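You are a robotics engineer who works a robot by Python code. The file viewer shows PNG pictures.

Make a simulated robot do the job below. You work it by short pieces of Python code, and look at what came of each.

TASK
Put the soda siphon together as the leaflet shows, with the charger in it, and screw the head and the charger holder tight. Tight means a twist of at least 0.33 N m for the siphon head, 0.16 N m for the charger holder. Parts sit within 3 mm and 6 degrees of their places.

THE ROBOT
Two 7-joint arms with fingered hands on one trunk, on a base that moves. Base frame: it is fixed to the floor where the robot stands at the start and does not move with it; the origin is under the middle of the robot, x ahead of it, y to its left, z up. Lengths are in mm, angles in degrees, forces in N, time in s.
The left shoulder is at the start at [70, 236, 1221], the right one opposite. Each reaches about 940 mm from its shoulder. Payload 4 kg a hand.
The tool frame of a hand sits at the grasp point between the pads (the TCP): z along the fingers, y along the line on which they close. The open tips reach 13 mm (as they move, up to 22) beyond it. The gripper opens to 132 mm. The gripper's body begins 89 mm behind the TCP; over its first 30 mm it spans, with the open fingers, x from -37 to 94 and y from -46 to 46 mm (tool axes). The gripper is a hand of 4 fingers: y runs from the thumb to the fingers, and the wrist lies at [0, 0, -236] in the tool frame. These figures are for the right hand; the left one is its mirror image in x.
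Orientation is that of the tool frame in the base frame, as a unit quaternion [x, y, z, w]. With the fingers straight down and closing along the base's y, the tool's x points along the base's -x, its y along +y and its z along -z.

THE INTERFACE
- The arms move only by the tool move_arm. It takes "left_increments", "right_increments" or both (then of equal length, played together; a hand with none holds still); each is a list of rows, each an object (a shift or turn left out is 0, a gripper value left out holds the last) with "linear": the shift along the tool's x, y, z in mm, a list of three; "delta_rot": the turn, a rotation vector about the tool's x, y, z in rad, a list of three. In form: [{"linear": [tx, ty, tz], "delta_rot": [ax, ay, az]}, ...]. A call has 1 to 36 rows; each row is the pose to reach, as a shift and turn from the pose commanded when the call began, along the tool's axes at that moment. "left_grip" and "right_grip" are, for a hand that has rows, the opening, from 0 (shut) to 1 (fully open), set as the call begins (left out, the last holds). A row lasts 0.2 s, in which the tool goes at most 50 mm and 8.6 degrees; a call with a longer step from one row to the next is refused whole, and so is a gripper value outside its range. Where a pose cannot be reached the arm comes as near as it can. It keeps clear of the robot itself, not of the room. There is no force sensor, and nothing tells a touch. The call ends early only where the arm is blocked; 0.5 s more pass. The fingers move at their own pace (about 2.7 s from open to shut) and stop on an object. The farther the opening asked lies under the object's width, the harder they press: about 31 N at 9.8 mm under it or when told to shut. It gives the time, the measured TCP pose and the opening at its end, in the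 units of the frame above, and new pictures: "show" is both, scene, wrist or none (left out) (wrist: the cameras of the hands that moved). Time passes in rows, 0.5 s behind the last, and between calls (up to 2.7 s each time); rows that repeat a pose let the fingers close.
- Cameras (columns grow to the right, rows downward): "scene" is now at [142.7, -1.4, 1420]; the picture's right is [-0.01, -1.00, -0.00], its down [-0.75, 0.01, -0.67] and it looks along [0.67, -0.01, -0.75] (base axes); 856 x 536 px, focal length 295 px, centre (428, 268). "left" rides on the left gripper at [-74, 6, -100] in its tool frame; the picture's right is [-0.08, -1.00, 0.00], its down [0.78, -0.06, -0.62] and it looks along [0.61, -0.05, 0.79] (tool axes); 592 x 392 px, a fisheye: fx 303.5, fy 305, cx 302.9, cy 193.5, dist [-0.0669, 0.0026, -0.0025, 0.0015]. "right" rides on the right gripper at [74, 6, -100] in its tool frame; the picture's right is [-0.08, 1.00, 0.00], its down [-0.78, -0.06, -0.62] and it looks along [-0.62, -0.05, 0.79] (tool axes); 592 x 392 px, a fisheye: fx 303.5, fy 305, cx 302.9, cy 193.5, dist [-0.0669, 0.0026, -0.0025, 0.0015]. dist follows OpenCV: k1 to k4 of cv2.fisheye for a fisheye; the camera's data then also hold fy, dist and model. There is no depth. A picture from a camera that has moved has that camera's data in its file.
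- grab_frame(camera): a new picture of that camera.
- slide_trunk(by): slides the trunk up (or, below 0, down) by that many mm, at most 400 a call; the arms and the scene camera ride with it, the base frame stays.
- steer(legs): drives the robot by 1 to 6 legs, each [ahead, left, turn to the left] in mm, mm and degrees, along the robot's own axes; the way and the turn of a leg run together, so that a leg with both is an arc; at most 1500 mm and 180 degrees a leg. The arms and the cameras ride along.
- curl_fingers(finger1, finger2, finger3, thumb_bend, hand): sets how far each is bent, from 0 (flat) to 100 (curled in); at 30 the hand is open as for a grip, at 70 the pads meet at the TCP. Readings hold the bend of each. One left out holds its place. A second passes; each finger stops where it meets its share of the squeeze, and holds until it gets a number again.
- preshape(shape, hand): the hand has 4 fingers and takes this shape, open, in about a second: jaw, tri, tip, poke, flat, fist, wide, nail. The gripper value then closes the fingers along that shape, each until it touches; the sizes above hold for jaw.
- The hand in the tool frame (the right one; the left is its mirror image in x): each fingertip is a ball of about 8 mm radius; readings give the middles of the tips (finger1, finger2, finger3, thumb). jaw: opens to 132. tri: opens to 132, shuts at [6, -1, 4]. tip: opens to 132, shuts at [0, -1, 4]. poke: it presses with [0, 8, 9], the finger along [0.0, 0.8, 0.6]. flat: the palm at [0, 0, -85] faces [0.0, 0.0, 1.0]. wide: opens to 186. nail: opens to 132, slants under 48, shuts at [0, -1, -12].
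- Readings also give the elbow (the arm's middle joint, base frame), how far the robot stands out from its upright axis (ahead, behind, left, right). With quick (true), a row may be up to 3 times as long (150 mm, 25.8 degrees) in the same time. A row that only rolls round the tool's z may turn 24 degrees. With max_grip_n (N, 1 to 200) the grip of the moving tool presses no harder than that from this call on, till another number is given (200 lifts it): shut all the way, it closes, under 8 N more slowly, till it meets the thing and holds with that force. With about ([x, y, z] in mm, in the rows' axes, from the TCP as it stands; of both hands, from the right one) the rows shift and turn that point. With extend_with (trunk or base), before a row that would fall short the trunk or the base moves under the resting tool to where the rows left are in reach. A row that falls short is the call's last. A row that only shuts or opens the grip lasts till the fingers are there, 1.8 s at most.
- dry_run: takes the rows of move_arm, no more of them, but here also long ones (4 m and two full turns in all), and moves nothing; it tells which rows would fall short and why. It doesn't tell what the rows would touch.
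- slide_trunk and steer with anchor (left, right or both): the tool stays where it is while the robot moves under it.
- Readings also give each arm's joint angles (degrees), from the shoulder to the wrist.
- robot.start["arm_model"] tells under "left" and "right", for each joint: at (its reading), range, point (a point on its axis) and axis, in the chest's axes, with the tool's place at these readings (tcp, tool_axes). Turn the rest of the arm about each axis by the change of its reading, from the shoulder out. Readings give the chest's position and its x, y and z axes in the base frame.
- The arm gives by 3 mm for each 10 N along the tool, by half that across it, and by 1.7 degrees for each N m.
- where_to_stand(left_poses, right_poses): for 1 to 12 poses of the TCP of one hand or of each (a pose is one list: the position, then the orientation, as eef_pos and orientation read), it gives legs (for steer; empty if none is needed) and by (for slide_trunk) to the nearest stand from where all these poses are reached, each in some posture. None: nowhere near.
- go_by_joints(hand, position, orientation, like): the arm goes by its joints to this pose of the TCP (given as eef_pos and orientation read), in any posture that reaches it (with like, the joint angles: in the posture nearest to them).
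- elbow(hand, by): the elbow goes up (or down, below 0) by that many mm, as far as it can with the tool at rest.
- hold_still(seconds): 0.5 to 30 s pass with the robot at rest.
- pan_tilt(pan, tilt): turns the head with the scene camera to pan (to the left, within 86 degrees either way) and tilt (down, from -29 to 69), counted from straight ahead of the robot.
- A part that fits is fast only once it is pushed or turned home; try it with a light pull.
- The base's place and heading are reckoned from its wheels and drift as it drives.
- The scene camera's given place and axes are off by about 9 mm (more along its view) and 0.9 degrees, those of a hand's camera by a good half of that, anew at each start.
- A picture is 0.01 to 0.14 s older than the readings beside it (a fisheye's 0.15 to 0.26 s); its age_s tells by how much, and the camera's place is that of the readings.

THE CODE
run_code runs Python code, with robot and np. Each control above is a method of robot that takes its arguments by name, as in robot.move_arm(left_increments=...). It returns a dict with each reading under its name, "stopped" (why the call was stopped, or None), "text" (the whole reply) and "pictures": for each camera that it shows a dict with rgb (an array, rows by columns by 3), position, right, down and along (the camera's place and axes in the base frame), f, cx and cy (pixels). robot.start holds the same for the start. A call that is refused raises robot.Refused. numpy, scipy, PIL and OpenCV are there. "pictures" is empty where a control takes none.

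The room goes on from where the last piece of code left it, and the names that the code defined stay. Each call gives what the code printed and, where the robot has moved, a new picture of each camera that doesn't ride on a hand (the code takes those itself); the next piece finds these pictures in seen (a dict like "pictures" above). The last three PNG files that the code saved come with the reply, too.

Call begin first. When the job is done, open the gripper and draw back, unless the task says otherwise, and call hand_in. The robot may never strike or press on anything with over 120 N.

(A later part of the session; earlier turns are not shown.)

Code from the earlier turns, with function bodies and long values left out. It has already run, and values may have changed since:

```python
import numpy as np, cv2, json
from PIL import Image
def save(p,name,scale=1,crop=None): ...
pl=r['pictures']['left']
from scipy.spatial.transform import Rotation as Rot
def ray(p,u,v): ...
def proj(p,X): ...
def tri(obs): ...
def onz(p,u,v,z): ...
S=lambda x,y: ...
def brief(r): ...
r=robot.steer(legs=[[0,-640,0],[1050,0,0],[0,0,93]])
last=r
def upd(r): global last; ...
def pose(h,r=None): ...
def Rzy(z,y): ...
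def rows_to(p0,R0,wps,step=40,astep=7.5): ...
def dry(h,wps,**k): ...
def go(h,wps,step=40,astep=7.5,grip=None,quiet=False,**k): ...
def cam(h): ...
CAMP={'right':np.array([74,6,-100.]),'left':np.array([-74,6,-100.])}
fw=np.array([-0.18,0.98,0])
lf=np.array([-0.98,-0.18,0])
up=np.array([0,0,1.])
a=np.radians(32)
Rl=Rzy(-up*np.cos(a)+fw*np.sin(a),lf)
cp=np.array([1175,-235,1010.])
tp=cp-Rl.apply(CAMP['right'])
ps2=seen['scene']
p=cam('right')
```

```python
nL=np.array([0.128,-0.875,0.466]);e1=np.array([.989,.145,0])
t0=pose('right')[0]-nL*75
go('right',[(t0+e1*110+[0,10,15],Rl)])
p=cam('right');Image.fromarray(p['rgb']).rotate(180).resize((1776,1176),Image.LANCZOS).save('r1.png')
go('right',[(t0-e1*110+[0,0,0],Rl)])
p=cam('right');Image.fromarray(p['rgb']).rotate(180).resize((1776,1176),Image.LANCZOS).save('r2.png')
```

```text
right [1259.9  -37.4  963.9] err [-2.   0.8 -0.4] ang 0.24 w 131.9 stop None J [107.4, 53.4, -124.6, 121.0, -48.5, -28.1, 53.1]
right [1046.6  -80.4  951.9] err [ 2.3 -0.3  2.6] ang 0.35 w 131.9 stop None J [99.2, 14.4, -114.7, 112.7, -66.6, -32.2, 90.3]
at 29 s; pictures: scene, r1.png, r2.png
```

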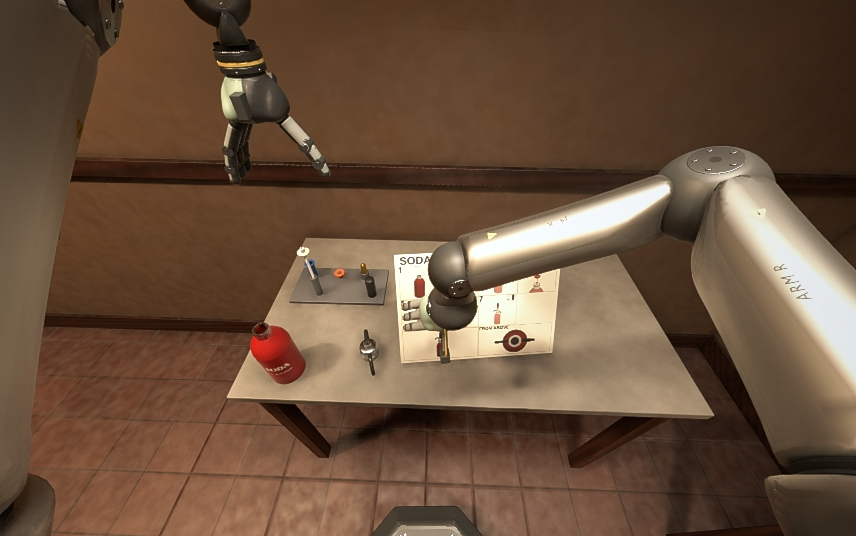

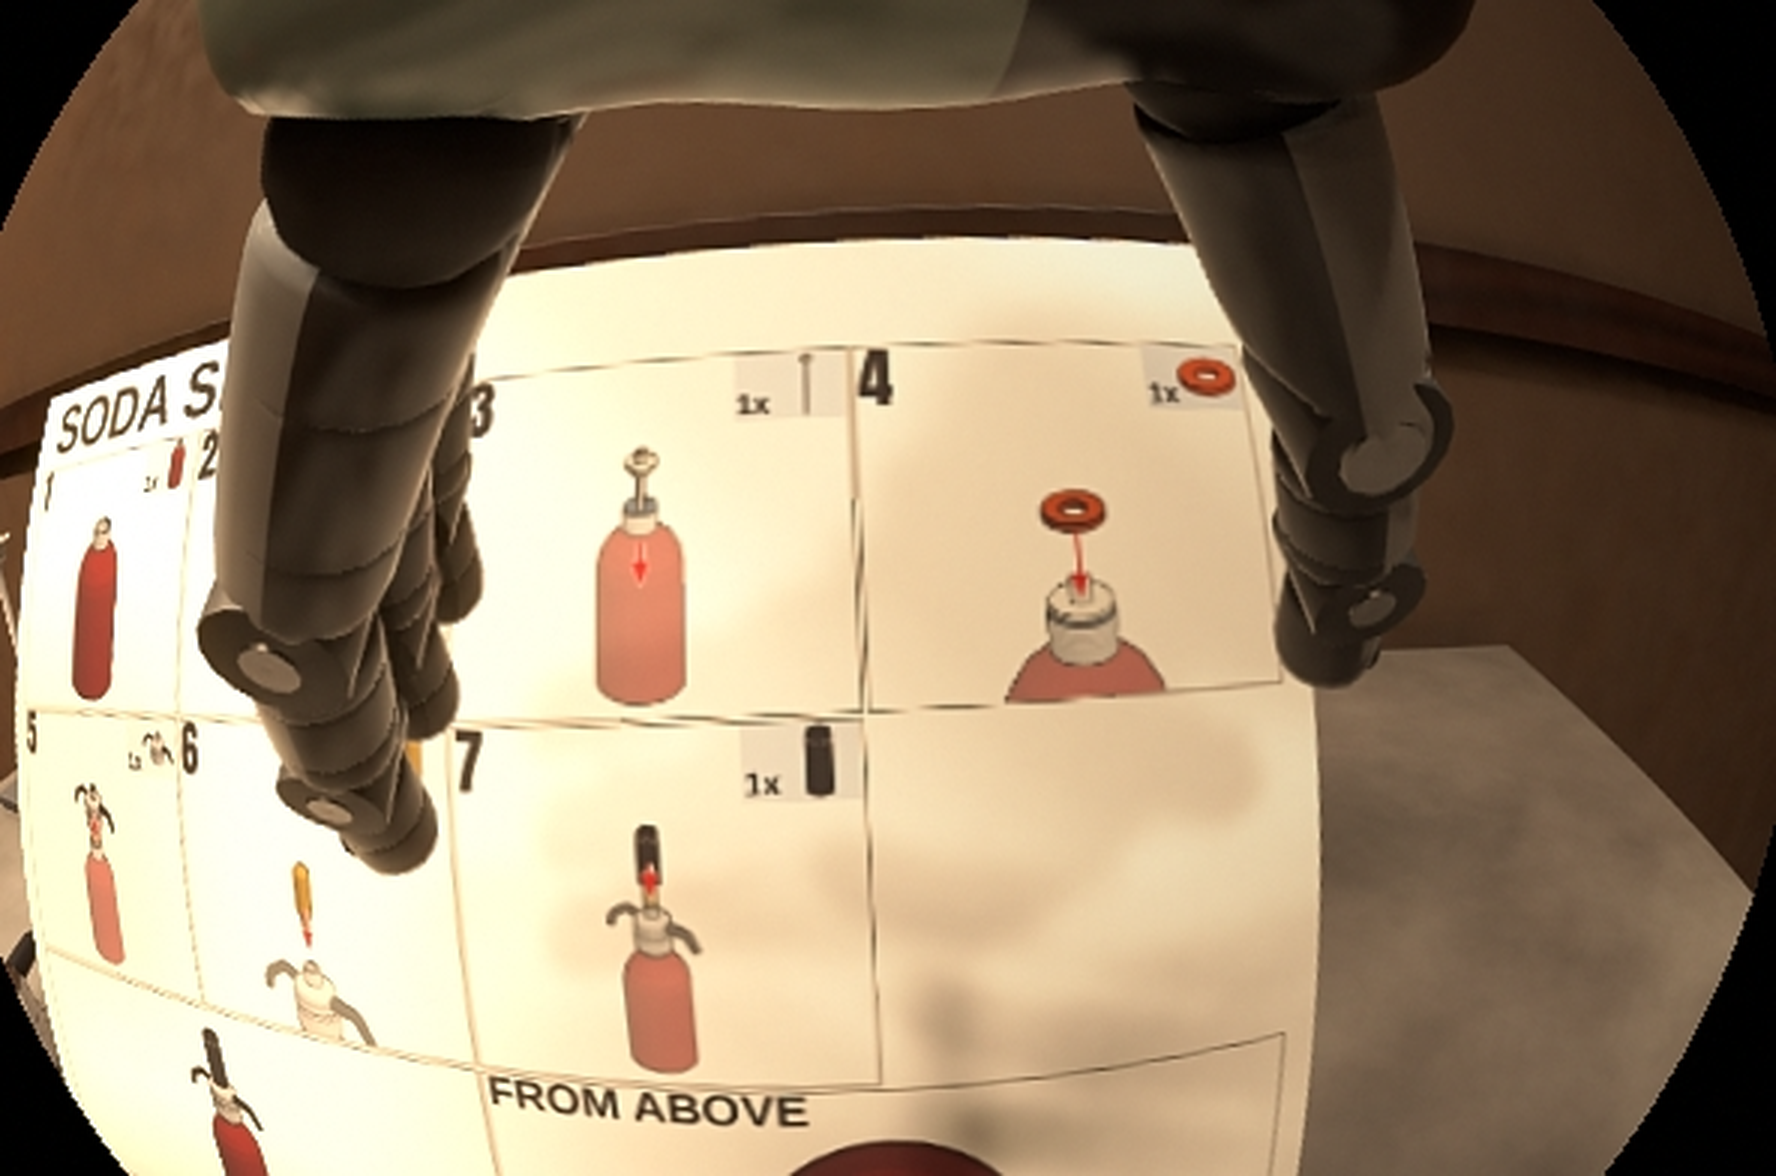

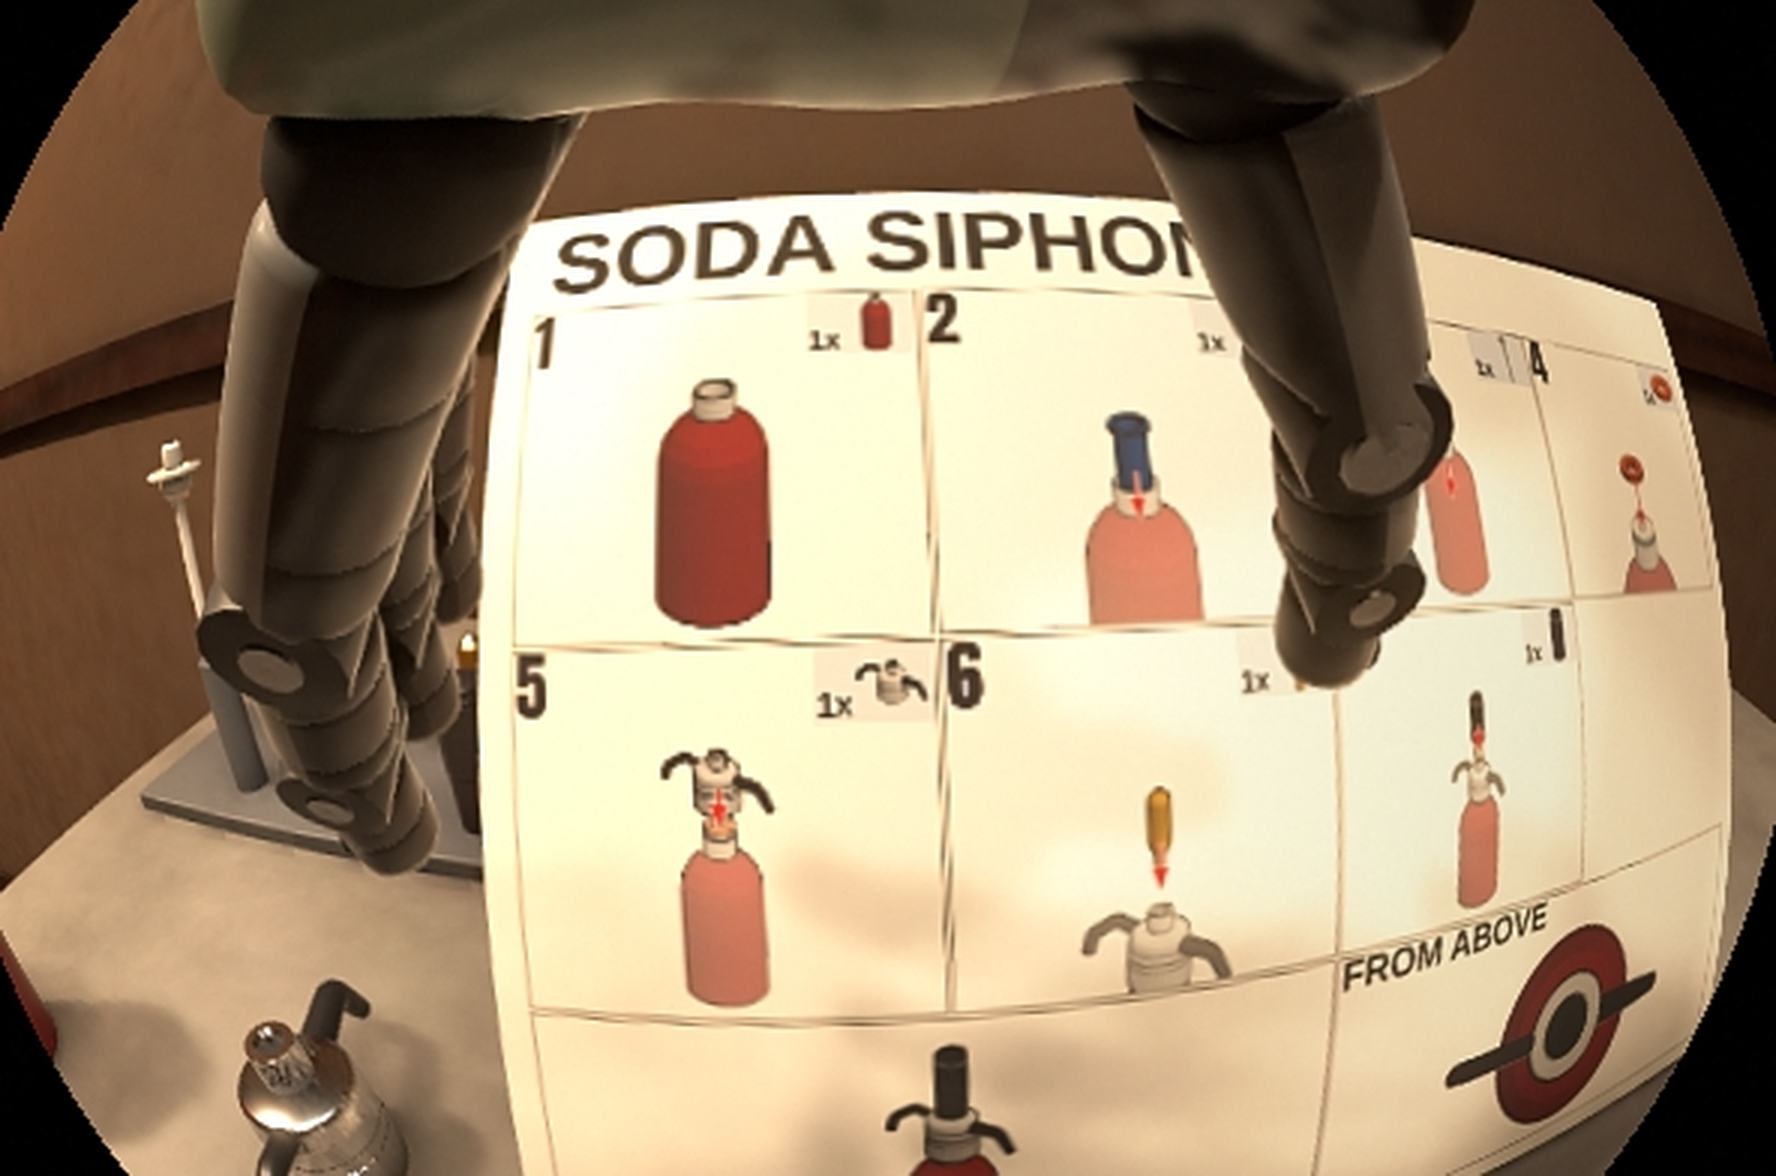

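```python
Rd=Rzy([0,0,-1],[-1,0,0])
go('right',[(np.array([1100,-170,1010.]),Rl),(np.array([1120,-170,1130.]),Rd)])
AM=robot.start['arm_model']
def fk(h,q,full=False):
    m=AM[h];R=np.eye(3);t=np.zeros(3);pts=[];axs=[]
    for i in range(7):
        a=np.array(m['axis'][i]);a=a/np.linalg.norm(a);p=np.array(m['point'][i])
        pts.append(R@p+t);axs.append(R@a)
        Ri=Rot.from_rotvec(a*np.radians(q[i]-m['at'][i])).as_matrix()
        t=R@(p-Ri@p)+t;R=R@Ri
    P=R@np.array(m['tcp'])+t;A=R@np.array(m['tool_axes']).T
    return (P,A,np.array(pts),np.array(axs)) if full else (P,A)
def chest(r=None):
    r=r or last;return np.array(r['chest position']),np.array(r['chest axes']).T
c,C=chest()
for h in('left','right'):
    P,A=fk(h,last[h+'_joint angles']);print(c+C@P,last[h+'_eef_pos'])
from scipy.optimize import least_squares
def ik(h,P,R,q0,ch=None,wc=0.02):
    c,C=ch or chest();Pc=C.T@(np.array(P)-c);Rc=C.T@R.as_matrix();rg=np.array(AM[h]['range']);mid=rg.mean(1);hw=(rg[:,1]-rg[:,0])/2
    def f(q):
        p,A=fk(h,q)
        return np.r_[p-Pc,Rot.from_matrix(Rc.T@A).as_rotvec()*300,wc*20*((q-mid)/hw)**3]
    s=least_squares(f,np.clip(q0,rg[:,0]+1,rg[:,1]-1),bounds=(rg[:,0]+.5,rg[:,1]-.5),max_nfev=60)
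    return s.x,np.linalg.norm(s.fun[:6]),c+C@fk(h,s.x,True)[2][3]
for h in('left','right'):
    P,A,pts,axs=fk(h,last[h+'_joint angles'],True);print(np.linalg.norm(np.diff(pts,axis=0),axis=1))
for s in('tri','tip','nail','jaw'):
    r=upd(robot.preshape(shape=s,hand='right'));print(s,r['right_fingertips'],r['right_width'],r['right_bend'])
```

```text
right [1119.5 -171.4 1127.1] err [-0.5 -1.4 -2.9] ang 0.2 w 131.9 stop None J [128.5, 25.5, -110.4, 117.0, -71.4, 29.1, 94.5]
[ 752.    -8.8 1259.7] [752.2, -4.8, 1256.3]
[1117.9 -175.3 1129.5] [1119.5, -171.4, 1127.1]
[ 73.3 104.2 245.1 281.9  78.5  55. ]
[ 73.3 104.1 245.2 281.9  78.5  55. ]
tri [[23.2, 73.4, 4.8], [-0.6, 74.2, 5.3], [-23.2, 101.1, -11.1], [-0.2, -75.9, 4.0]] 132.0 [30.0, 30.0, 3.0, 27.0]
tip [[23.2, 101.1, -11.6], [-0.6, 74.2, 5.3], [-22.8, 102.9, -12.3], [-0.3, -75.0, 4.3]] 132.0 [3.0, 30.0, 1.0, 30.0]
nail [[23.4, 102.3, -12.1], [-0.6, 74.2, 5.3], [-22.8, 102.9, -12.3], [-0.3, -75.0, 4.3]] 132.0 [1.0, 30.0, 1.0, 30.0]
jaw [[23.2, 74.1, 5.4], [-0.6, 74.2, 5.3], [-23.2, 74.7, 5.2], [-0.6, -75.9, 4.5]] 131.7 [30.0, 30.0, 30.0, 26.0]
at 35 s; pictures: scene
```

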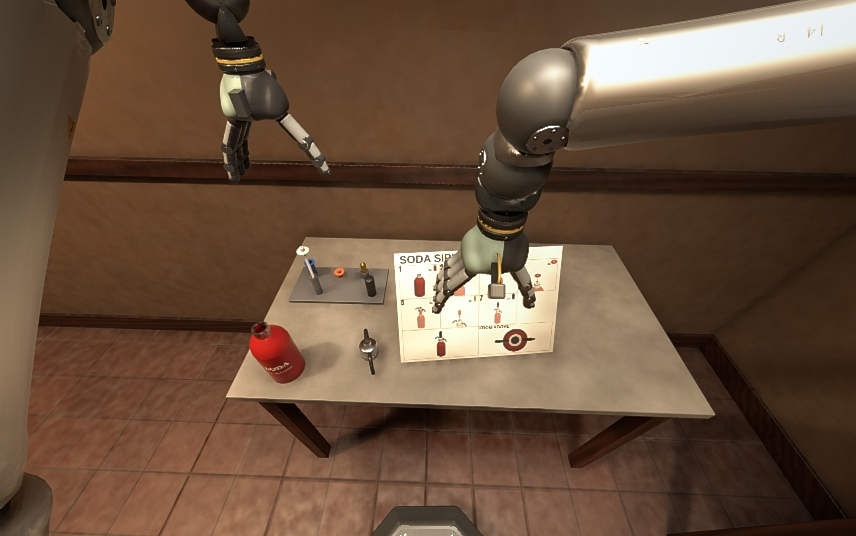

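```python
T={'blue':(605,178,825),'riser':(650,107,960),'riserup':(650,107,1040),'orange':(690,184,800),'charger':(790,190,830),'holder':(810,110,830),'head':(860,-100,820),'b1':(640,-155,970),'b2':(640,-155,1190)}
def chs(x,y,hd,z):
    C=Rot.from_euler('z',hd,degrees=True).as_matrix();return np.array([x,y,z])+C@[10,0,0],C
q0=np.array(last['right_joint angles'])
for st in [(640,-560,93,1250),(750,-520,105,1250),(800,-480,110,1250),(820,-450,115,1250),(850,-450,120,1250),(900,-420,125,1250)]:
    ch=chs(*st);out=[]
    leg=ch[1].T@(np.array([595,-200,0])-[st[0],st[1],0]);oc=max(abs(leg[0]),abs(leg[1]),(abs(leg[0])+abs(leg[1]))/2**.5)
    for k,P in T.items():
        q,e,el=ik('right',P,Rd,q0,ch);out.append(f'{k}:{e:.0f}/{q[3]:.0f}')
    print(st,'leg',round(oc),out)
qd=Rd.as_quat().tolist()
print(robot.where_to_stand(right_poses=[list(map(float,P))+qd for P in T.values()])['text'])
```

```text
(640, -560, 93, 1250) leg 362 ['blue:39/21', 'riser:0/53', 'riserup:0/54', 'orange:27/20', 'charger:13/21', 'holder:0/57', 'head:0/114', 'b1:0/120', 'b2:0/112']
(750, -520, 105, 1250) leg 349 ['blue:13/22', 'riser:0/69', 'riserup:0/70', 'orange:0/30', 'charger:0/50', 'holder:0/81', 'head:0/127', 'b1:0/120', 'b2:0/112']
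(800, -480, 110, 1250) leg 333 ['blue:0/31', 'riser:0/78', 'riserup:0/78', 'orange:0/47', 'charger:0/68', 'holder:0/92', 'head:0/133', 'b1:0/119', 'b2:0/111']
(820, -450, 115, 1250) leg 322 ['blue:0/45', 'riser:0/87', 'riserup:0/88', 'orange:0/63', 'charger:0/81', 'holder:0/101', 'head:0/139', 'b1:0/122', 'b2:0/114']
(850, -450, 120, 1250) leg 344 ['blue:0/46', 'riser:0/87', 'riserup:0/88', 'orange:0/65', 'charger:0/83', 'holder:0/103', 'head:0/139', 'b1:0/120', 'b2:0/112']
(900, -420, 125, 1250) leg 355 ['blue:0/50', 'riser:0/89', 'riserup:0/89', 'orange:0/69', 'charger:0/89', 'holder:0/107', 'head:0/139', 'b1:0/115', 'b2:0/107']
legs: [[300.0, 150.0, 0.0], [0.0, 0.0, 30.0]]
by: 0.0
at 35 s; pictures: scene
```

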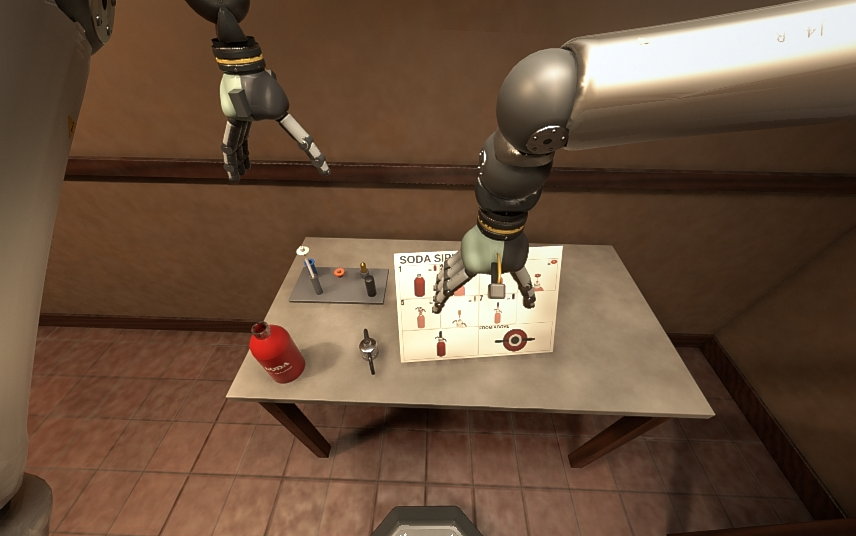

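```python
p=seen['scene']
for uv in [(330,455),(319,457),(570,465)]: print(onz(p,*uv,0))
def drive_to(x,y,hd):
    bx,by,bh=last['robot x, y, heading'];d=Rot.from_euler('z',-bh,degrees=True).apply([x-bx,y-by,0])
    return [float(d[0]),float(d[1]),float((hd-bh+180)%360-180)]
bx,by,bh=last['robot x, y, heading']
r=upd(robot.steer(legs=[[0,0,115-bh]]))
l=drive_to(835,-465,115);print(l)
r=upd(robot.steer(legs=[[l[0],l[1],0]]));brief(r)
```

```text
[ 594.5 -181.2    0. ]
[ 548.6 -192.2    0. ]
[1640.9 -141.8    0. ]
[239.83286366024316, 134.5938241841997, -0.19999999999998863]
t 39.4 stopped None
left [331.5, 7.4, 1255.4] [0.844, -0.537, 0.001, 0.001] 131.7 jaw J [133.4, -6.3, 143.6, 55.0, 84.1, 60.3, -29.9] E [501.8, -246.2, 1522.3]
right [732.7, -20.2, 1126.1] [0.823, -0.568, -0.002, 0.001] 131.8 jaw J [128.5, 25.4, -110.4, 117.1, -71.4, 29.1, 94.5] E [1024.8, -11.8, 1496.7]
base [837.6, -463.2, 115.4] chest [837.0, -457.9, 1299.6]
at 39 s; pictures: scene
```

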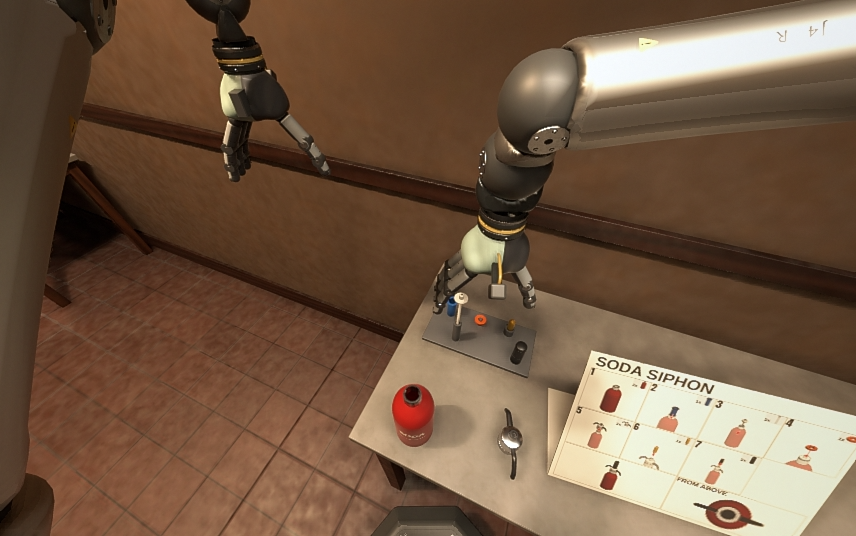

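```python
def RD(yaw,pitch=0,roll=0):
    # fingers down; right camera looks towards world azimuth `yaw`
    a=np.radians(yaw);f=np.array([np.cos(a),np.sin(a),0]);l=np.array([-np.sin(a),np.cos(a),0])
    return Rzy([0,0,-1],l)*Rot.from_euler('yx',[-pitch,roll],degrees=True)
print(RD(90).as_quat(),Rd.as_quat(),RD(90,20).apply([0,0,1]))
shots=[]
def shot(h):
    r=robot.grab_frame(camera=h);p=dict(r['pictures'][h]);p['hand']=h
    if h!='scene':
        p['tcp'],p['R']=pose(h);p['tips']=last[h+'_fingertips']
    shots.append(p);return p
def sheet(ps_,name,cols=3,scale=1):
    ims=[cv2.resize(p['rgb'] if isinstance(p,dict) else p,None,fx=scale,fy=scale,interpolation=cv2.INTER_CUBIC) for p in ps_]
    while len(ims)%cols: ims.append(np.zeros_like(ims[0]))
    Image.fromarray(np.vstack([np.hstack(ims[i:i+cols]) for i in range(0,len(ims),cols)])).save(name)
upd(robot.preshape(shape='wide',hand='right'))
for P,R in [((720,0,1080),RD(90)),((740,60,1060),RD(140)),((740,130,1060),RD(190)),((680,60,1060),RD(40)),((660,110,1060),RD(-5)),((720,20,1060),RD(100,-20))]:
    go('right',[(P,R)]);shot('right')
sheet(shots,'a.png',3)
```

```text
[-0.7  0.7  0.   0. ] [ 0.7 -0.7  0.   0. ] [ 0.   0.3 -0.9]
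right [ 721.4   -0.5 1079.1] err [ 1.4 -0.5 -0.9] ang 0.0 w 185.6 stop None J [121.3, 23.8, -111.7, 113.0, -71.2, 22.7, 112.7]
right [ 739.4   60.1 1060.9] err [-0.6  0.1  0.9] ang 0.2 w 185.6 stop None J [123.5, 24.7, -122.6, 106.1, -65.0, 24.0, 53.0]
right [ 741.3  129.8 1058.5] err [ 1.3 -0.2 -1.5] ang 0.48 w 185.6 stop None J [122.1, 22.0, -128.4, 91.8, -64.0, 28.9, -8.6]
right [ 678.9   61.1 1060.8] err [-1.1  1.1  0.8] ang 0.56 w 185.6 stop None J [116.1, 17.2, -114.1, 95.2, -72.0, 22.6, 151.7]
right [ 664.7   99.5 1058.9] err [  4.7 -10.5  -1.1] ang 10.39 w 185.6 stop None J [107.0, 16.1, -103.9, 80.6, -83.5, 17.7, 173.4]
right [ 718.6   20.  1061.3] err [-1.4  0.   1.3] ang 0.07 w 185.6 stop None J [119.1, 18.2, -124.0, 92.6, -66.2, 46.2, 86.2]
at 54 s; pictures: scene, a.png
```

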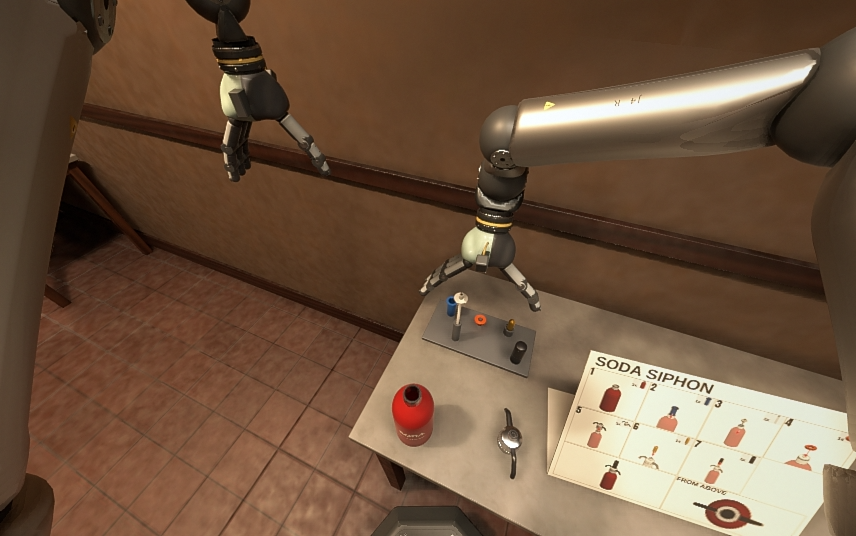

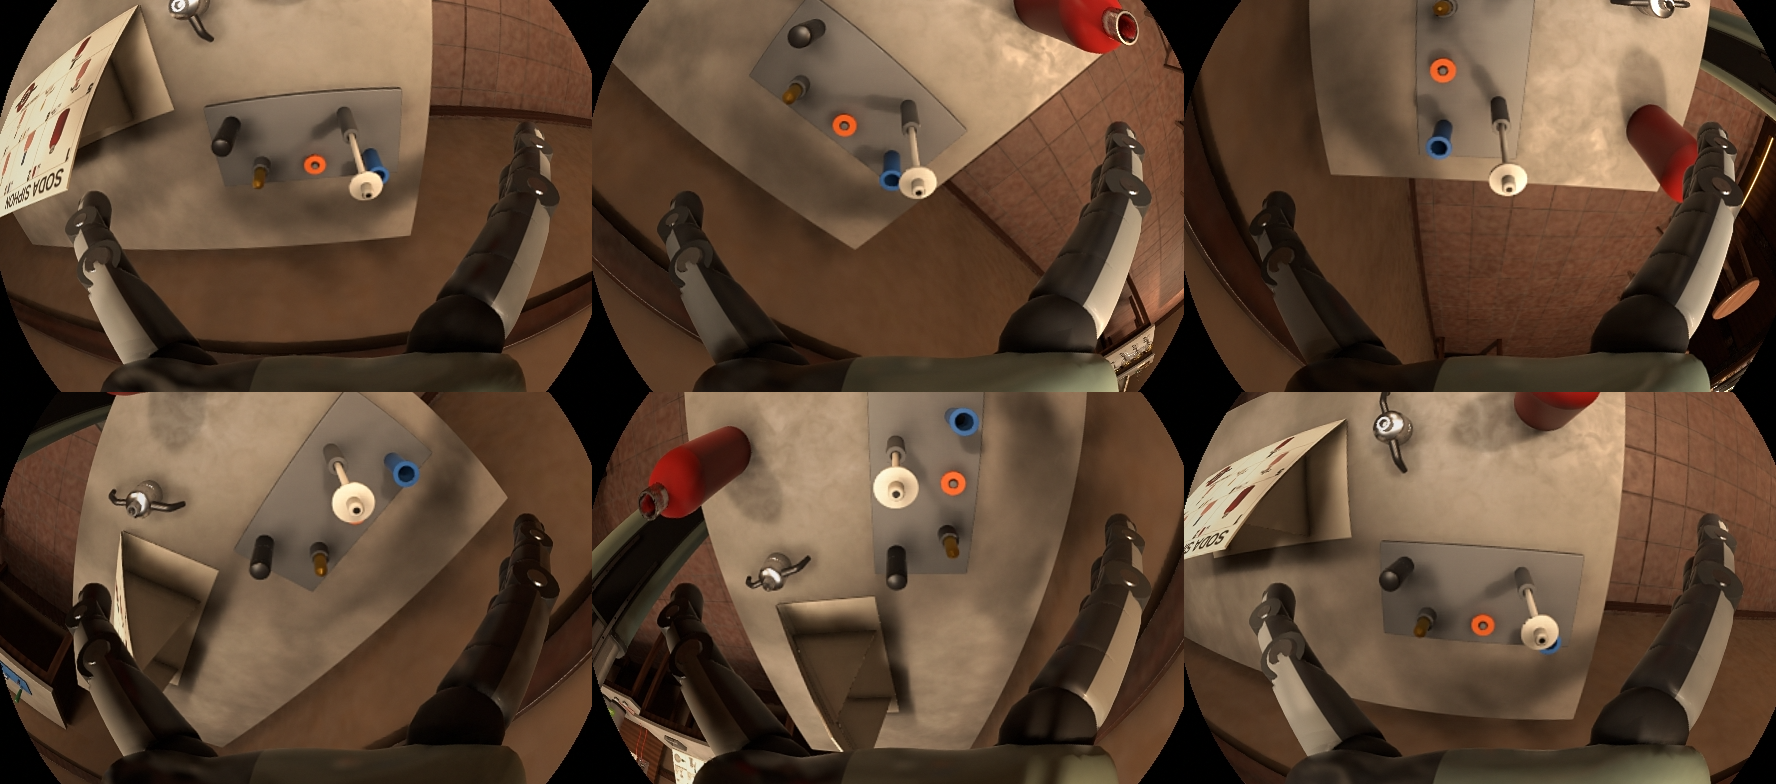

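```python
n0=len(shots)
for P,R in [((720,40,1060),RD(170,-15,20)),((730,130,1060),RD(235)),((700,130,1070),RD(280,-10)),((650,20,1070),RD(325,-10)),((700,-40,1050),RD(240,0,-15)),((720,-60,1050),RD(180,15,0))]:
    go('right',[(P,R)]);shot('right')
sheet(shots[n0:],'a.png',3)
```

```text
right [ 720.2   39.4 1059.5] err [ 0.2 -0.6 -0.5] ang 0.25 w 185.6 stop None J [131.1, -3.9, -132.1, 104.0, -66.2, 26.9, 40.4]
right [ 731.2  131.7 1061. ] err [1.2 1.7 1. ] ang 0.03 w 185.6 stop None J [121.1, 21.0, -126.7, 90.2, -65.3, 28.5, -54.1]
right [ 699.7  129.6 1068.4] err [-0.3 -0.4 -1.6] ang 0.22 w 185.6 stop None J [124.7, 17.4, -128.2, 96.5, -60.2, 19.5, -89.3]
right [ 650.7   19.1 1071.8] err [ 0.7 -0.9  1.8] ang 0.12 w 185.6 stop None J [127.9, 14.9, -123.6, 109.6, -51.8, 17.9, -116.3]
right [ 697.6  -38.7 1051. ] err [-2.4  1.3  1. ] ang 0.64 w 185.6 stop None J [120.3, 7.4, -118.9, 100.2, -70.6, 37.7, -38.2]
right [ 721.8  -60.6 1049.4] err [ 1.8 -0.6 -0.6] ang 0.24 w 185.6 stop None J [115.3, 34.9, -107.8, 132.2, -61.4, 4.9, 33.0]
at 69 s; pictures: scene, a.png
```

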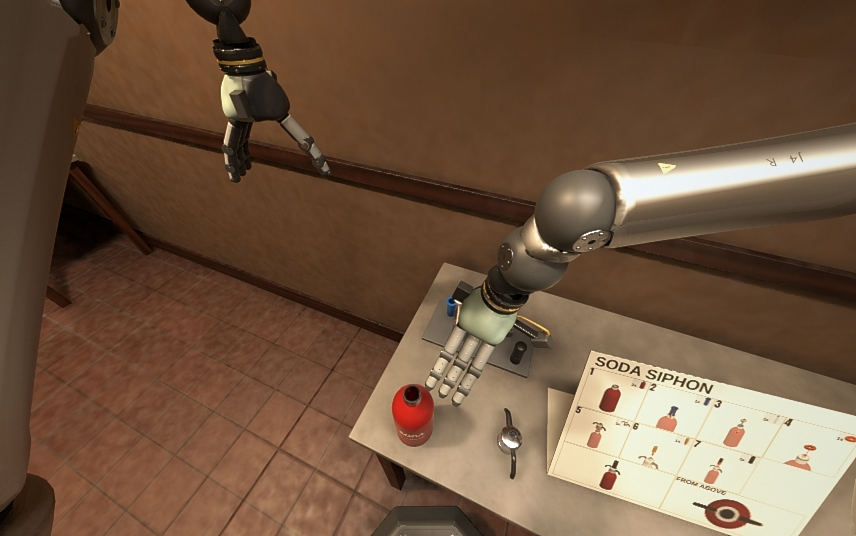

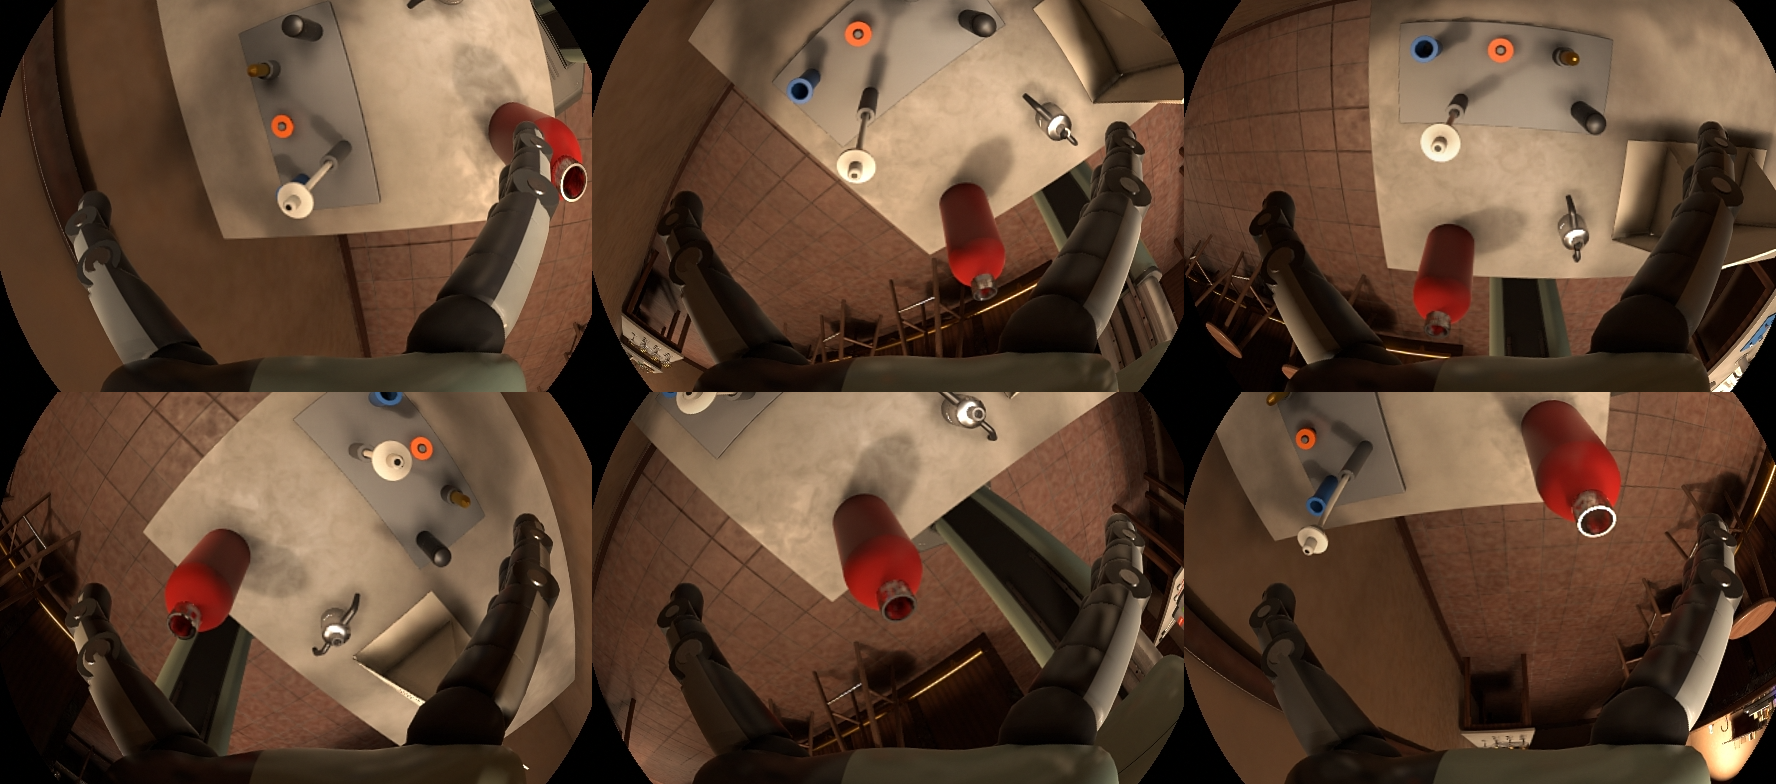

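```python
def sh(i,x,y): return (i,x-592*((i%6)%3),y-392*((i%6)//3))
F={'orange':[sh(0,315,164),sh(1,844,125),sh(2,1442,70),sh(4,953,483),sh(5,1483,625),sh(6,282,126),sh(7,858,34),sh(8,1500,50),sh(9,421,448),sh(11,1305,438)],
 'bore':[sh(0,367,192),sh(1,918,191),sh(2,1509,188),sh(3,356,510),sh(4,896,494),sh(5,1541,639),sh(6,288,207),sh(7,854,175),sh(8,1437,148),sh(9,399,462),sh(11,1307,549)],
 'tabFL':[sh(0,411,234),sh(1,856,249),sh(2,1332,174),sh(3,507,496),sh(6,224,238),sh(7,689,41),sh(5,1573,718),sh(11,1277,540)],
 'tabNL':[sh(2,1657,191),sh(7,930,254),sh(8,1387,268),sh(9,143,531),sh(10,833,601)],
 'leafB':[sh(0,173,110),sh(3,218,571),sh(4,876,596),sh(5,1351,537),sh(7,1033,7),sh(8,1627,141),sh(9,432,591)],
}
def ref_orange(p,u,v):
    im=p['rgb'].astype(float);x0,y0=int(u)-20,int(v)-20;c=im[max(y0,0):y0+41,x0:x0+41];y0=max(y0,0)
    s=cv2.resize(c[...,0]-c[...,2],None,fx=6,fy=6,interpolation=cv2.INTER_CUBIC);th=(np.percentile(s,97)+np.percentile(s,30))/2
    cs,_=cv2.findContours((s>th).astype(np.uint8),cv2.RETR_EXTERNAL,cv2.CHAIN_APPROX_NONE);e=cv2.fitEllipse(max(cs,key=len))
    return x0+(e[0][0]+.5)/6-.5,y0+(e[0][1]+.5)/6-.5
def ref_dark(p,u,v,r=4):
    g=p['rgb'].astype(float).mean(2)
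    for _ in range(3):
        x0,y0=int(round(u))-r,int(round(v))-r;c=g[y0:y0+2*r+1,x0:x0+2*r+1];yy,xx=np.mgrid[:2*r+1,:2*r+1]
        w=np.clip((c.min()+np.median(c))/2+10-c,0,None);u=x0+(w*xx).sum()/w.sum();v=y0+(w*yy).sum()/w.sum()
    return u,v
def ref_corner(p,u,v):
    g=p['rgb'].astype(np.float32).mean(2);c=np.array([[[u,v]]],np.float32)
    cv2.cornerSubPix(g,c,(5,5),(1,1),(3,40,0.01));return tuple(map(float,c[0,0]))
OB={};tiles=[]
for k,L in F.items():
    OB[k]=[]
    for i,u,v in L:
        f=ref_orange if k=='orange' else ref_dark if k=='bore' else ref_corner
        u2,v2=f(shots[i],u,v);OB[k].append((i,u2,v2))
def tile(p,u,v,r=14,s=6,marks=()):
    M=np.array([[s,0,(r-u)*s],[0,s,(r-v)*s]],float);t=cv2.warpAffine(p['rgb'],M,(2*r*s,2*r*s),flags=cv2.INTER_CUBIC)
    for m in marks:
        q=M@[m[0],m[1],1];cv2.circle(t,(int(round(q[0])),int(round(q[1]))),1,(0,255,0),-1)
    return t
sheet([tile(shots[i],u,v,marks=[(u,v)]) for k in OB for i,u,v in OB[k]],'a.png',10)
CAL={'right':np.zeros(6),'left':np.zeros(6),'scene':np.zeros(6)}
def cc(p,x=None):
    x=CAL[p['hand']] if x is None else x
    A=np.stack([p['right'],p['down'],p['along']],1);A2=A@Rot.from_rotvec(np.radians(x[3:6])).as_matrix()
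    q=dict(p);q['position']=np.array(p['position'])+A@x[:3];q['right'],q['down'],q['along']=A2.T;return q
def bundle(OB,hand,verbose=True):
    ks=list(OB);X0=np.concatenate([tri([(cc(shots[i]),u,v) for i,u,v in OB[k]])[0] for k in ks])
    def f(x):
        cs={};o=[]
        for j,k in enumerate(ks):
            for i,u,v in OB[k]:
                if i not in cs: cs[i]=cc(shots[i],x[:6] if shots[i]['hand']==hand else None)
                o.append(proj(cs[i],x[6+3*j:9+3*j])-[u,v])
        return np.r_[np.concatenate(o),x[:3]/10,x[3:6]/1.0]
    s=least_squares(f,np.r_[CAL[hand],X0],loss='soft_l1',f_scale=0.7)
    cov=np.linalg.inv(s.jac.T@s.jac)*np.mean(s.fun**2)
    with np.printoptions(precision=2):
        print('cal',s.x[:6],'sd',np.sqrt(np.diag(cov))[:6],'rms',np.sqrt(np.mean(s.fun[:-6]**2)))
    n=0
    for j,k in enumerate(ks):
        m=len(OB[k]);print(k,s.x[6+3*j:9+3*j],[(OB[k][a][0],np.round(s.fun[2*(n+a):2*(n+a)+2],1).tolist()) for a in range(m)] if verbose else '');n+=m
    return s.x[:6],{k:s.x[6+3*j:9+3*j] for j,k in enumerate(ks)}
x,PT=bundle(OB,'right')
```

```text
cal [ 0.38  4.24 -7.19 -0.21  0.33  0.23] sd [0.97 1.65 2.28 0.25 0.19 0.2 ] rms 1.007310832601147
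orange [713.  178.3 791.8] [(0, [-0.0, -1.0]), (1, [0.7, -0.3]), (2, [-0.1, 0.2]), (4, [-0.0, -0.8]), (5, [0.6, 1.0]), (6, [-0.6, -0.3]), (7, [-0.3, -0.6]), (8, [0.7, 1.2]), (9, [1.6, 0.3]), (11, [0.3, 0.3])]
bore [665.4 101.8 969.1] [(0, [-0.7, -1.8]), (1, [0.7, 0.7]), (2, [-0.0, 0.5]), (3, [-0.7, 0.7]), (4, [-0.8, -0.7]), (5, [0.3, 1.0]), (6, [-0.5, -0.1]), (7, [-0.4, -1.8]), (8, [0.4, 0.9]), (9, [3.0, -0.7]), (11, [2.8, -0.6])]
tabFL [517.5 385.4 762.9] [(0, [0.1, -1.8]), (1, [0.6, -1.1]), (2, [-0.9, 0.3]), (3, [-1.2, 0.3]), (6, [-0.1, -0.2]), (7, [-0.1, -0.1]), (5, [0.1, 0.9]), (11, [0.2, 0.6])]
tabNL [ 535.3 -228.7  765.8] [(2, [-0.3, 0.5]), (7, [0.9, -0.9]), (8, [-1.0, 0.9]), (9, [0.7, -3.2]), (10, [2.2, 0.2])]
leafB [930.6  71.  764.7] [(0, [-0.3, 0.3]), (3, [-0.5, -0.1]), (4, [0.5, -0.5]), (5, [-0.2, 0.8]), (7, [-0.2, -0.9]), (8, [-0.6, 3.2]), (9, [-1.5, 0.3])]
at 69 s; pictures: a.png
```

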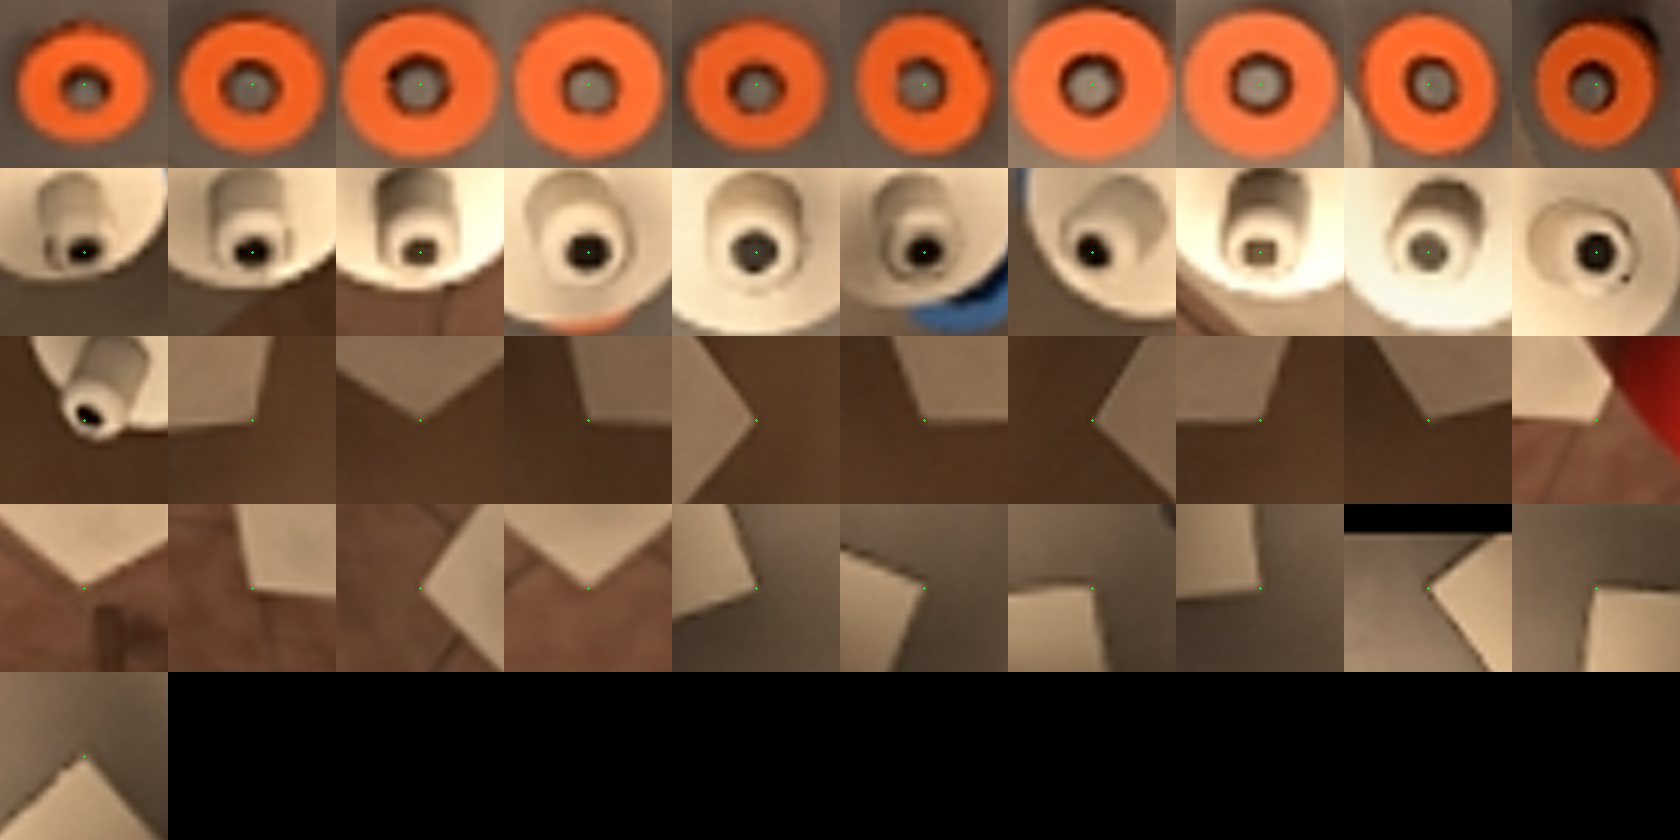

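```python
np.set_printoptions(precision=2,suppress=True)
p=shots[-1];print(p['position'],p['tcp']+p['R'].apply(CAMP['right']),p['age_s'])
for k in range(3):
    r=robot.hold_still(seconds=0.5);q=cam('right')
    print(r['right_eef_pos'],r['right_orientation'],r['chest position'],r['robot x, y, heading'],q['position'],q['along'].tolist(),np.round(ref_orange(q,121,46),2),np.round(ref_corner(q,93,148),2))
print(np.round(ref_orange(p,121,46),2))
for p in shots:
    A=np.stack([p['right'],p['down'],p['along']],1)
    print(p['R'].inv().apply(p['position']-p['tcp']),np.degrees((p['R'].inv()*Rot.from_matrix(A)).as_rotvec()))
print(robot.grab_frame(camera='right').keys())
```

```text
[ 817.9  -67.2 1128.2] [ 819.09  -66.96 1126.91] 0.19
[722.1, -60.8, 1049.5] [0.992, 0.001, -0.13, -0.002] [838.4, -458.8, 1301.0] [837.7, -463.3, 115.4] [ 818.3  -67.2 1128.3] [-0.7976, 0.0519, -0.601] [121.13  46.24] [ 90.16 148.44]
[722.1, -60.8, 1049.5] [0.992, 0.001, -0.13, -0.002] [838.4, -458.7, 1301.0] [837.7, -463.3, 115.4] [ 818.2  -67.1 1128.3] [-0.7976, 0.0517, -0.601] [121.1   46.14] [ 90.05 148.38]
[722.1, -60.8, 1049.4] [0.992, 0.001, -0.13, -0.002] [838.3, -458.7, 1301.0] [837.7, -463.3, 115.4] [ 817.4  -66.4 1126.7] [-0.7974, 0.0496, -0.6014] [121.05  46.13] [ 90.05 148.39]
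[121.25  46.49]
[  75.2    6.9 -102. ] [-28.92 -31.29  90.6 ]
[ 74.19   5.7  -99.8 ] [-28.86 -31.19  90.62]
[  72.78    5.23 -100.37] [-28.94 -31.22  90.56]
[ 76.11   6.09 -99.96] [-28.94 -31.21  90.62]
[  73.68    6.63 -101.47] [-28.91 -31.25  90.71]
[ 74.06   5.96 -99.39] [-28.85 -31.26  90.65]
[  73.45    5.6  -100.61] [-29.02 -31.15  90.62]
[  71.61    5.19 -100.8 ] [-28.83 -31.21  90.41]
[ 73.25   6.1  -99.9 ] [-28.95 -31.28  90.63]
[  73.47    5.68 -100.18] [-28.9  -31.21  90.66]
[  74.97    6.19 -100.05] [-28.8  -31.27  90.7 ]
[  72.52    6.24 -100.95] [-28.85 -31.45  90.57]
dict_keys(['stopped', 'text', 'taken', 'pictures'])
at 70 s; pictures: scene
```

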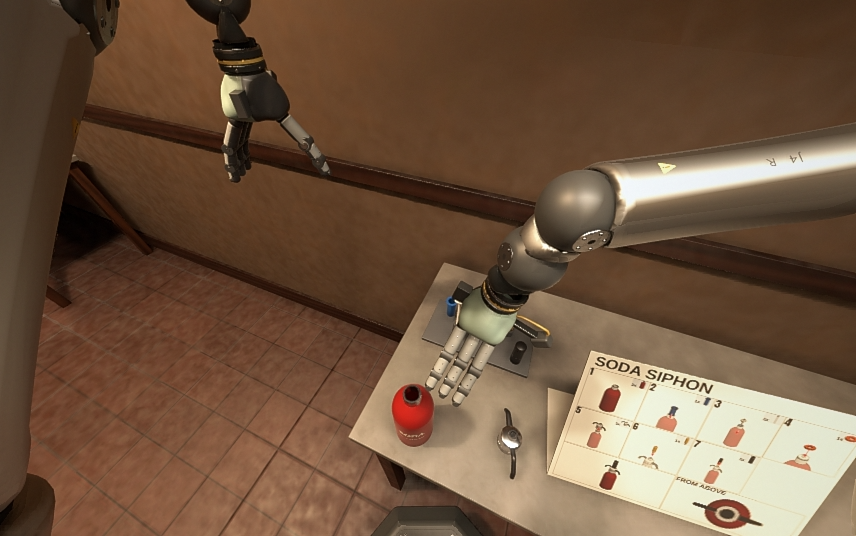

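```python
CAMR={}
CAMR['right']=Rot.from_rotvec(np.mean([(p['R'].inv()*Rot.from_matrix(np.stack([p['right'],p['down'],p['along']],1))).as_rotvec() for p in shots],0))
CAMR['left']=Rot.from_quat(robot.start['left_orientation']).inv()*Rot.from_matrix(np.stack([pl['right'],pl['down'],pl['along']],1))
print(CAMR['right'].as_matrix().T,CAMR['left'].as_matrix().T)
def pose_from_cam(p):
    h=p['hand'];R=Rot.from_matrix(np.stack([p['right'],p['down'],p['along']],1))*CAMR[h].inv()
    return np.array(p['position'])-R.apply(CAMP[h]),R
def blend(a,b,k): return a[0]+(b[0]-a[0])*k,a[1]*Rot.from_rotvec((a[1].inv()*b[1]).as_rotvec()*k)
def set_pose(p,P,R):
    h=p['hand'];p['position']=P+R.apply(CAMP[h]);p['right'],p['down'],p['along']=(R*CAMR[h]).as_matrix().T;p['P']=P;p['Rh']=R
for p in shots:
    p['raw']=pose_from_cam(p);set_pose(p,*blend(p['raw'],(p['tcp'],p['R']),0.5))
def bundle(OB,hand,verbose=False,sp=0.6,sa=0.08,spx=0.35):
    ks=list(OB);X0=np.concatenate([tri([(cc(shots[i]),u,v) for i,u,v in OB[k]])[0] for k in ks])
    ids=sorted({i for k in ks for i,_,_ in OB[k]});nk=len(ks)
    def f(x):
        cs={i:cc(shots[i],(x[:6] if shots[i]['hand']==hand else CAL[shots[i]['hand']])+x[6+3*nk+6*a:12+3*nk+6*a]) for a,i in enumerate(ids)};o=[]
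        for j,k in enumerate(ks):
            for i,u,v in OB[k]: o.append((proj(cs[i],x[6+3*j:9+3*j])-[u,v])/spx)
        return np.r_[np.concatenate(o),x[:3]/4,x[3:6]/0.5,(x[6+3*nk:].reshape(-1,6)/np.array([sp]*3+[sa]*3)).ravel()]
    s=least_squares(f,np.r_[CAL[hand],X0,np.zeros(6*len(ids))],loss='soft_l1',f_scale=1.5)
    cov=np.linalg.inv(s.jac.T@s.jac);no=2*sum(len(v) for v in OB.values())
    print('cal',s.x[:6],'sd',np.sqrt(np.diag(cov))[:6],'rms',np.sqrt(np.mean(s.fun[:no]**2))*spx)
    if verbose: print(s.x[6+3*nk:].reshape(-1,6))
    for j,k in enumerate(ks): print(k,s.x[6+3*j:9+3*j],np.sqrt(np.diag(cov))[6+3*j:9+3*j])
    return s.x[:6],{k:s.x[6+3*j:9+3*j] for j,k in enumerate(ks)}
OB['bore']=[o for o in OB['bore'] if o[0]!=11]
x,PT=bundle(OB,'right',True)
```

```text
[[-0.08  1.    0.  ]
 [-0.79 -0.06 -0.62]
 [-0.61 -0.05  0.79]] [[-0.08 -1.    0.  ]
 [ 0.78 -0.06 -0.62]
 [ 0.61 -0.05  0.79]]
cal [ 0.75  3.09 -5.38 -0.16  0.29  0.24] sd [0.44 0.89 1.54 0.1  0.1  0.14] rms 0.35649522428058117
[[-0.24 -0.76  0.01  0.07  0.01 -0.22]
 [ 0.08  0.2   0.07  0.1   0.03  0.03]
 [-0.18  0.5  -0.37 -0.06 -0.11  0.03]
 [-0.35 -0.49  0.27  0.03 -0.07  0.01]
 [-0.39 -0.16 -0.08  0.03  0.09 -0.01]
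 [-0.1   0.48 -0.12 -0.14 -0.01 -0.  ]
 [ 0.2   0.45 -0.04 -0.01  0.02 -0.02]
 [-0.66 -0.38 -0.2   0.03  0.04 -0.19]
 [ 0.35  0.46  0.18 -0.25 -0.07  0.23]
 [ 0.97 -0.57  0.1   0.08 -0.03  0.53]
 [ 0.61 -0.12  0.11  0.02  0.11 -0.  ]
 [-0.01  0.33 -0.04 -0.06 -0.02 -0.05]]
orange [713.27 178.77 788.59] [0.5  0.79 2.2 ]
bore [665.37 101.87 966.5 ] [0.38 0.38 1.51]
tabFL [516.77 387.3  758.81] [1.7  2.55 2.96]
tabNL [ 535.76 -227.58  764.18] [1.86 2.59 3.83]
leafB [932.19  71.37 759.76] [1.6 0.8 2.8]
at 70 s; pictures: none, as the robot has not moved
```

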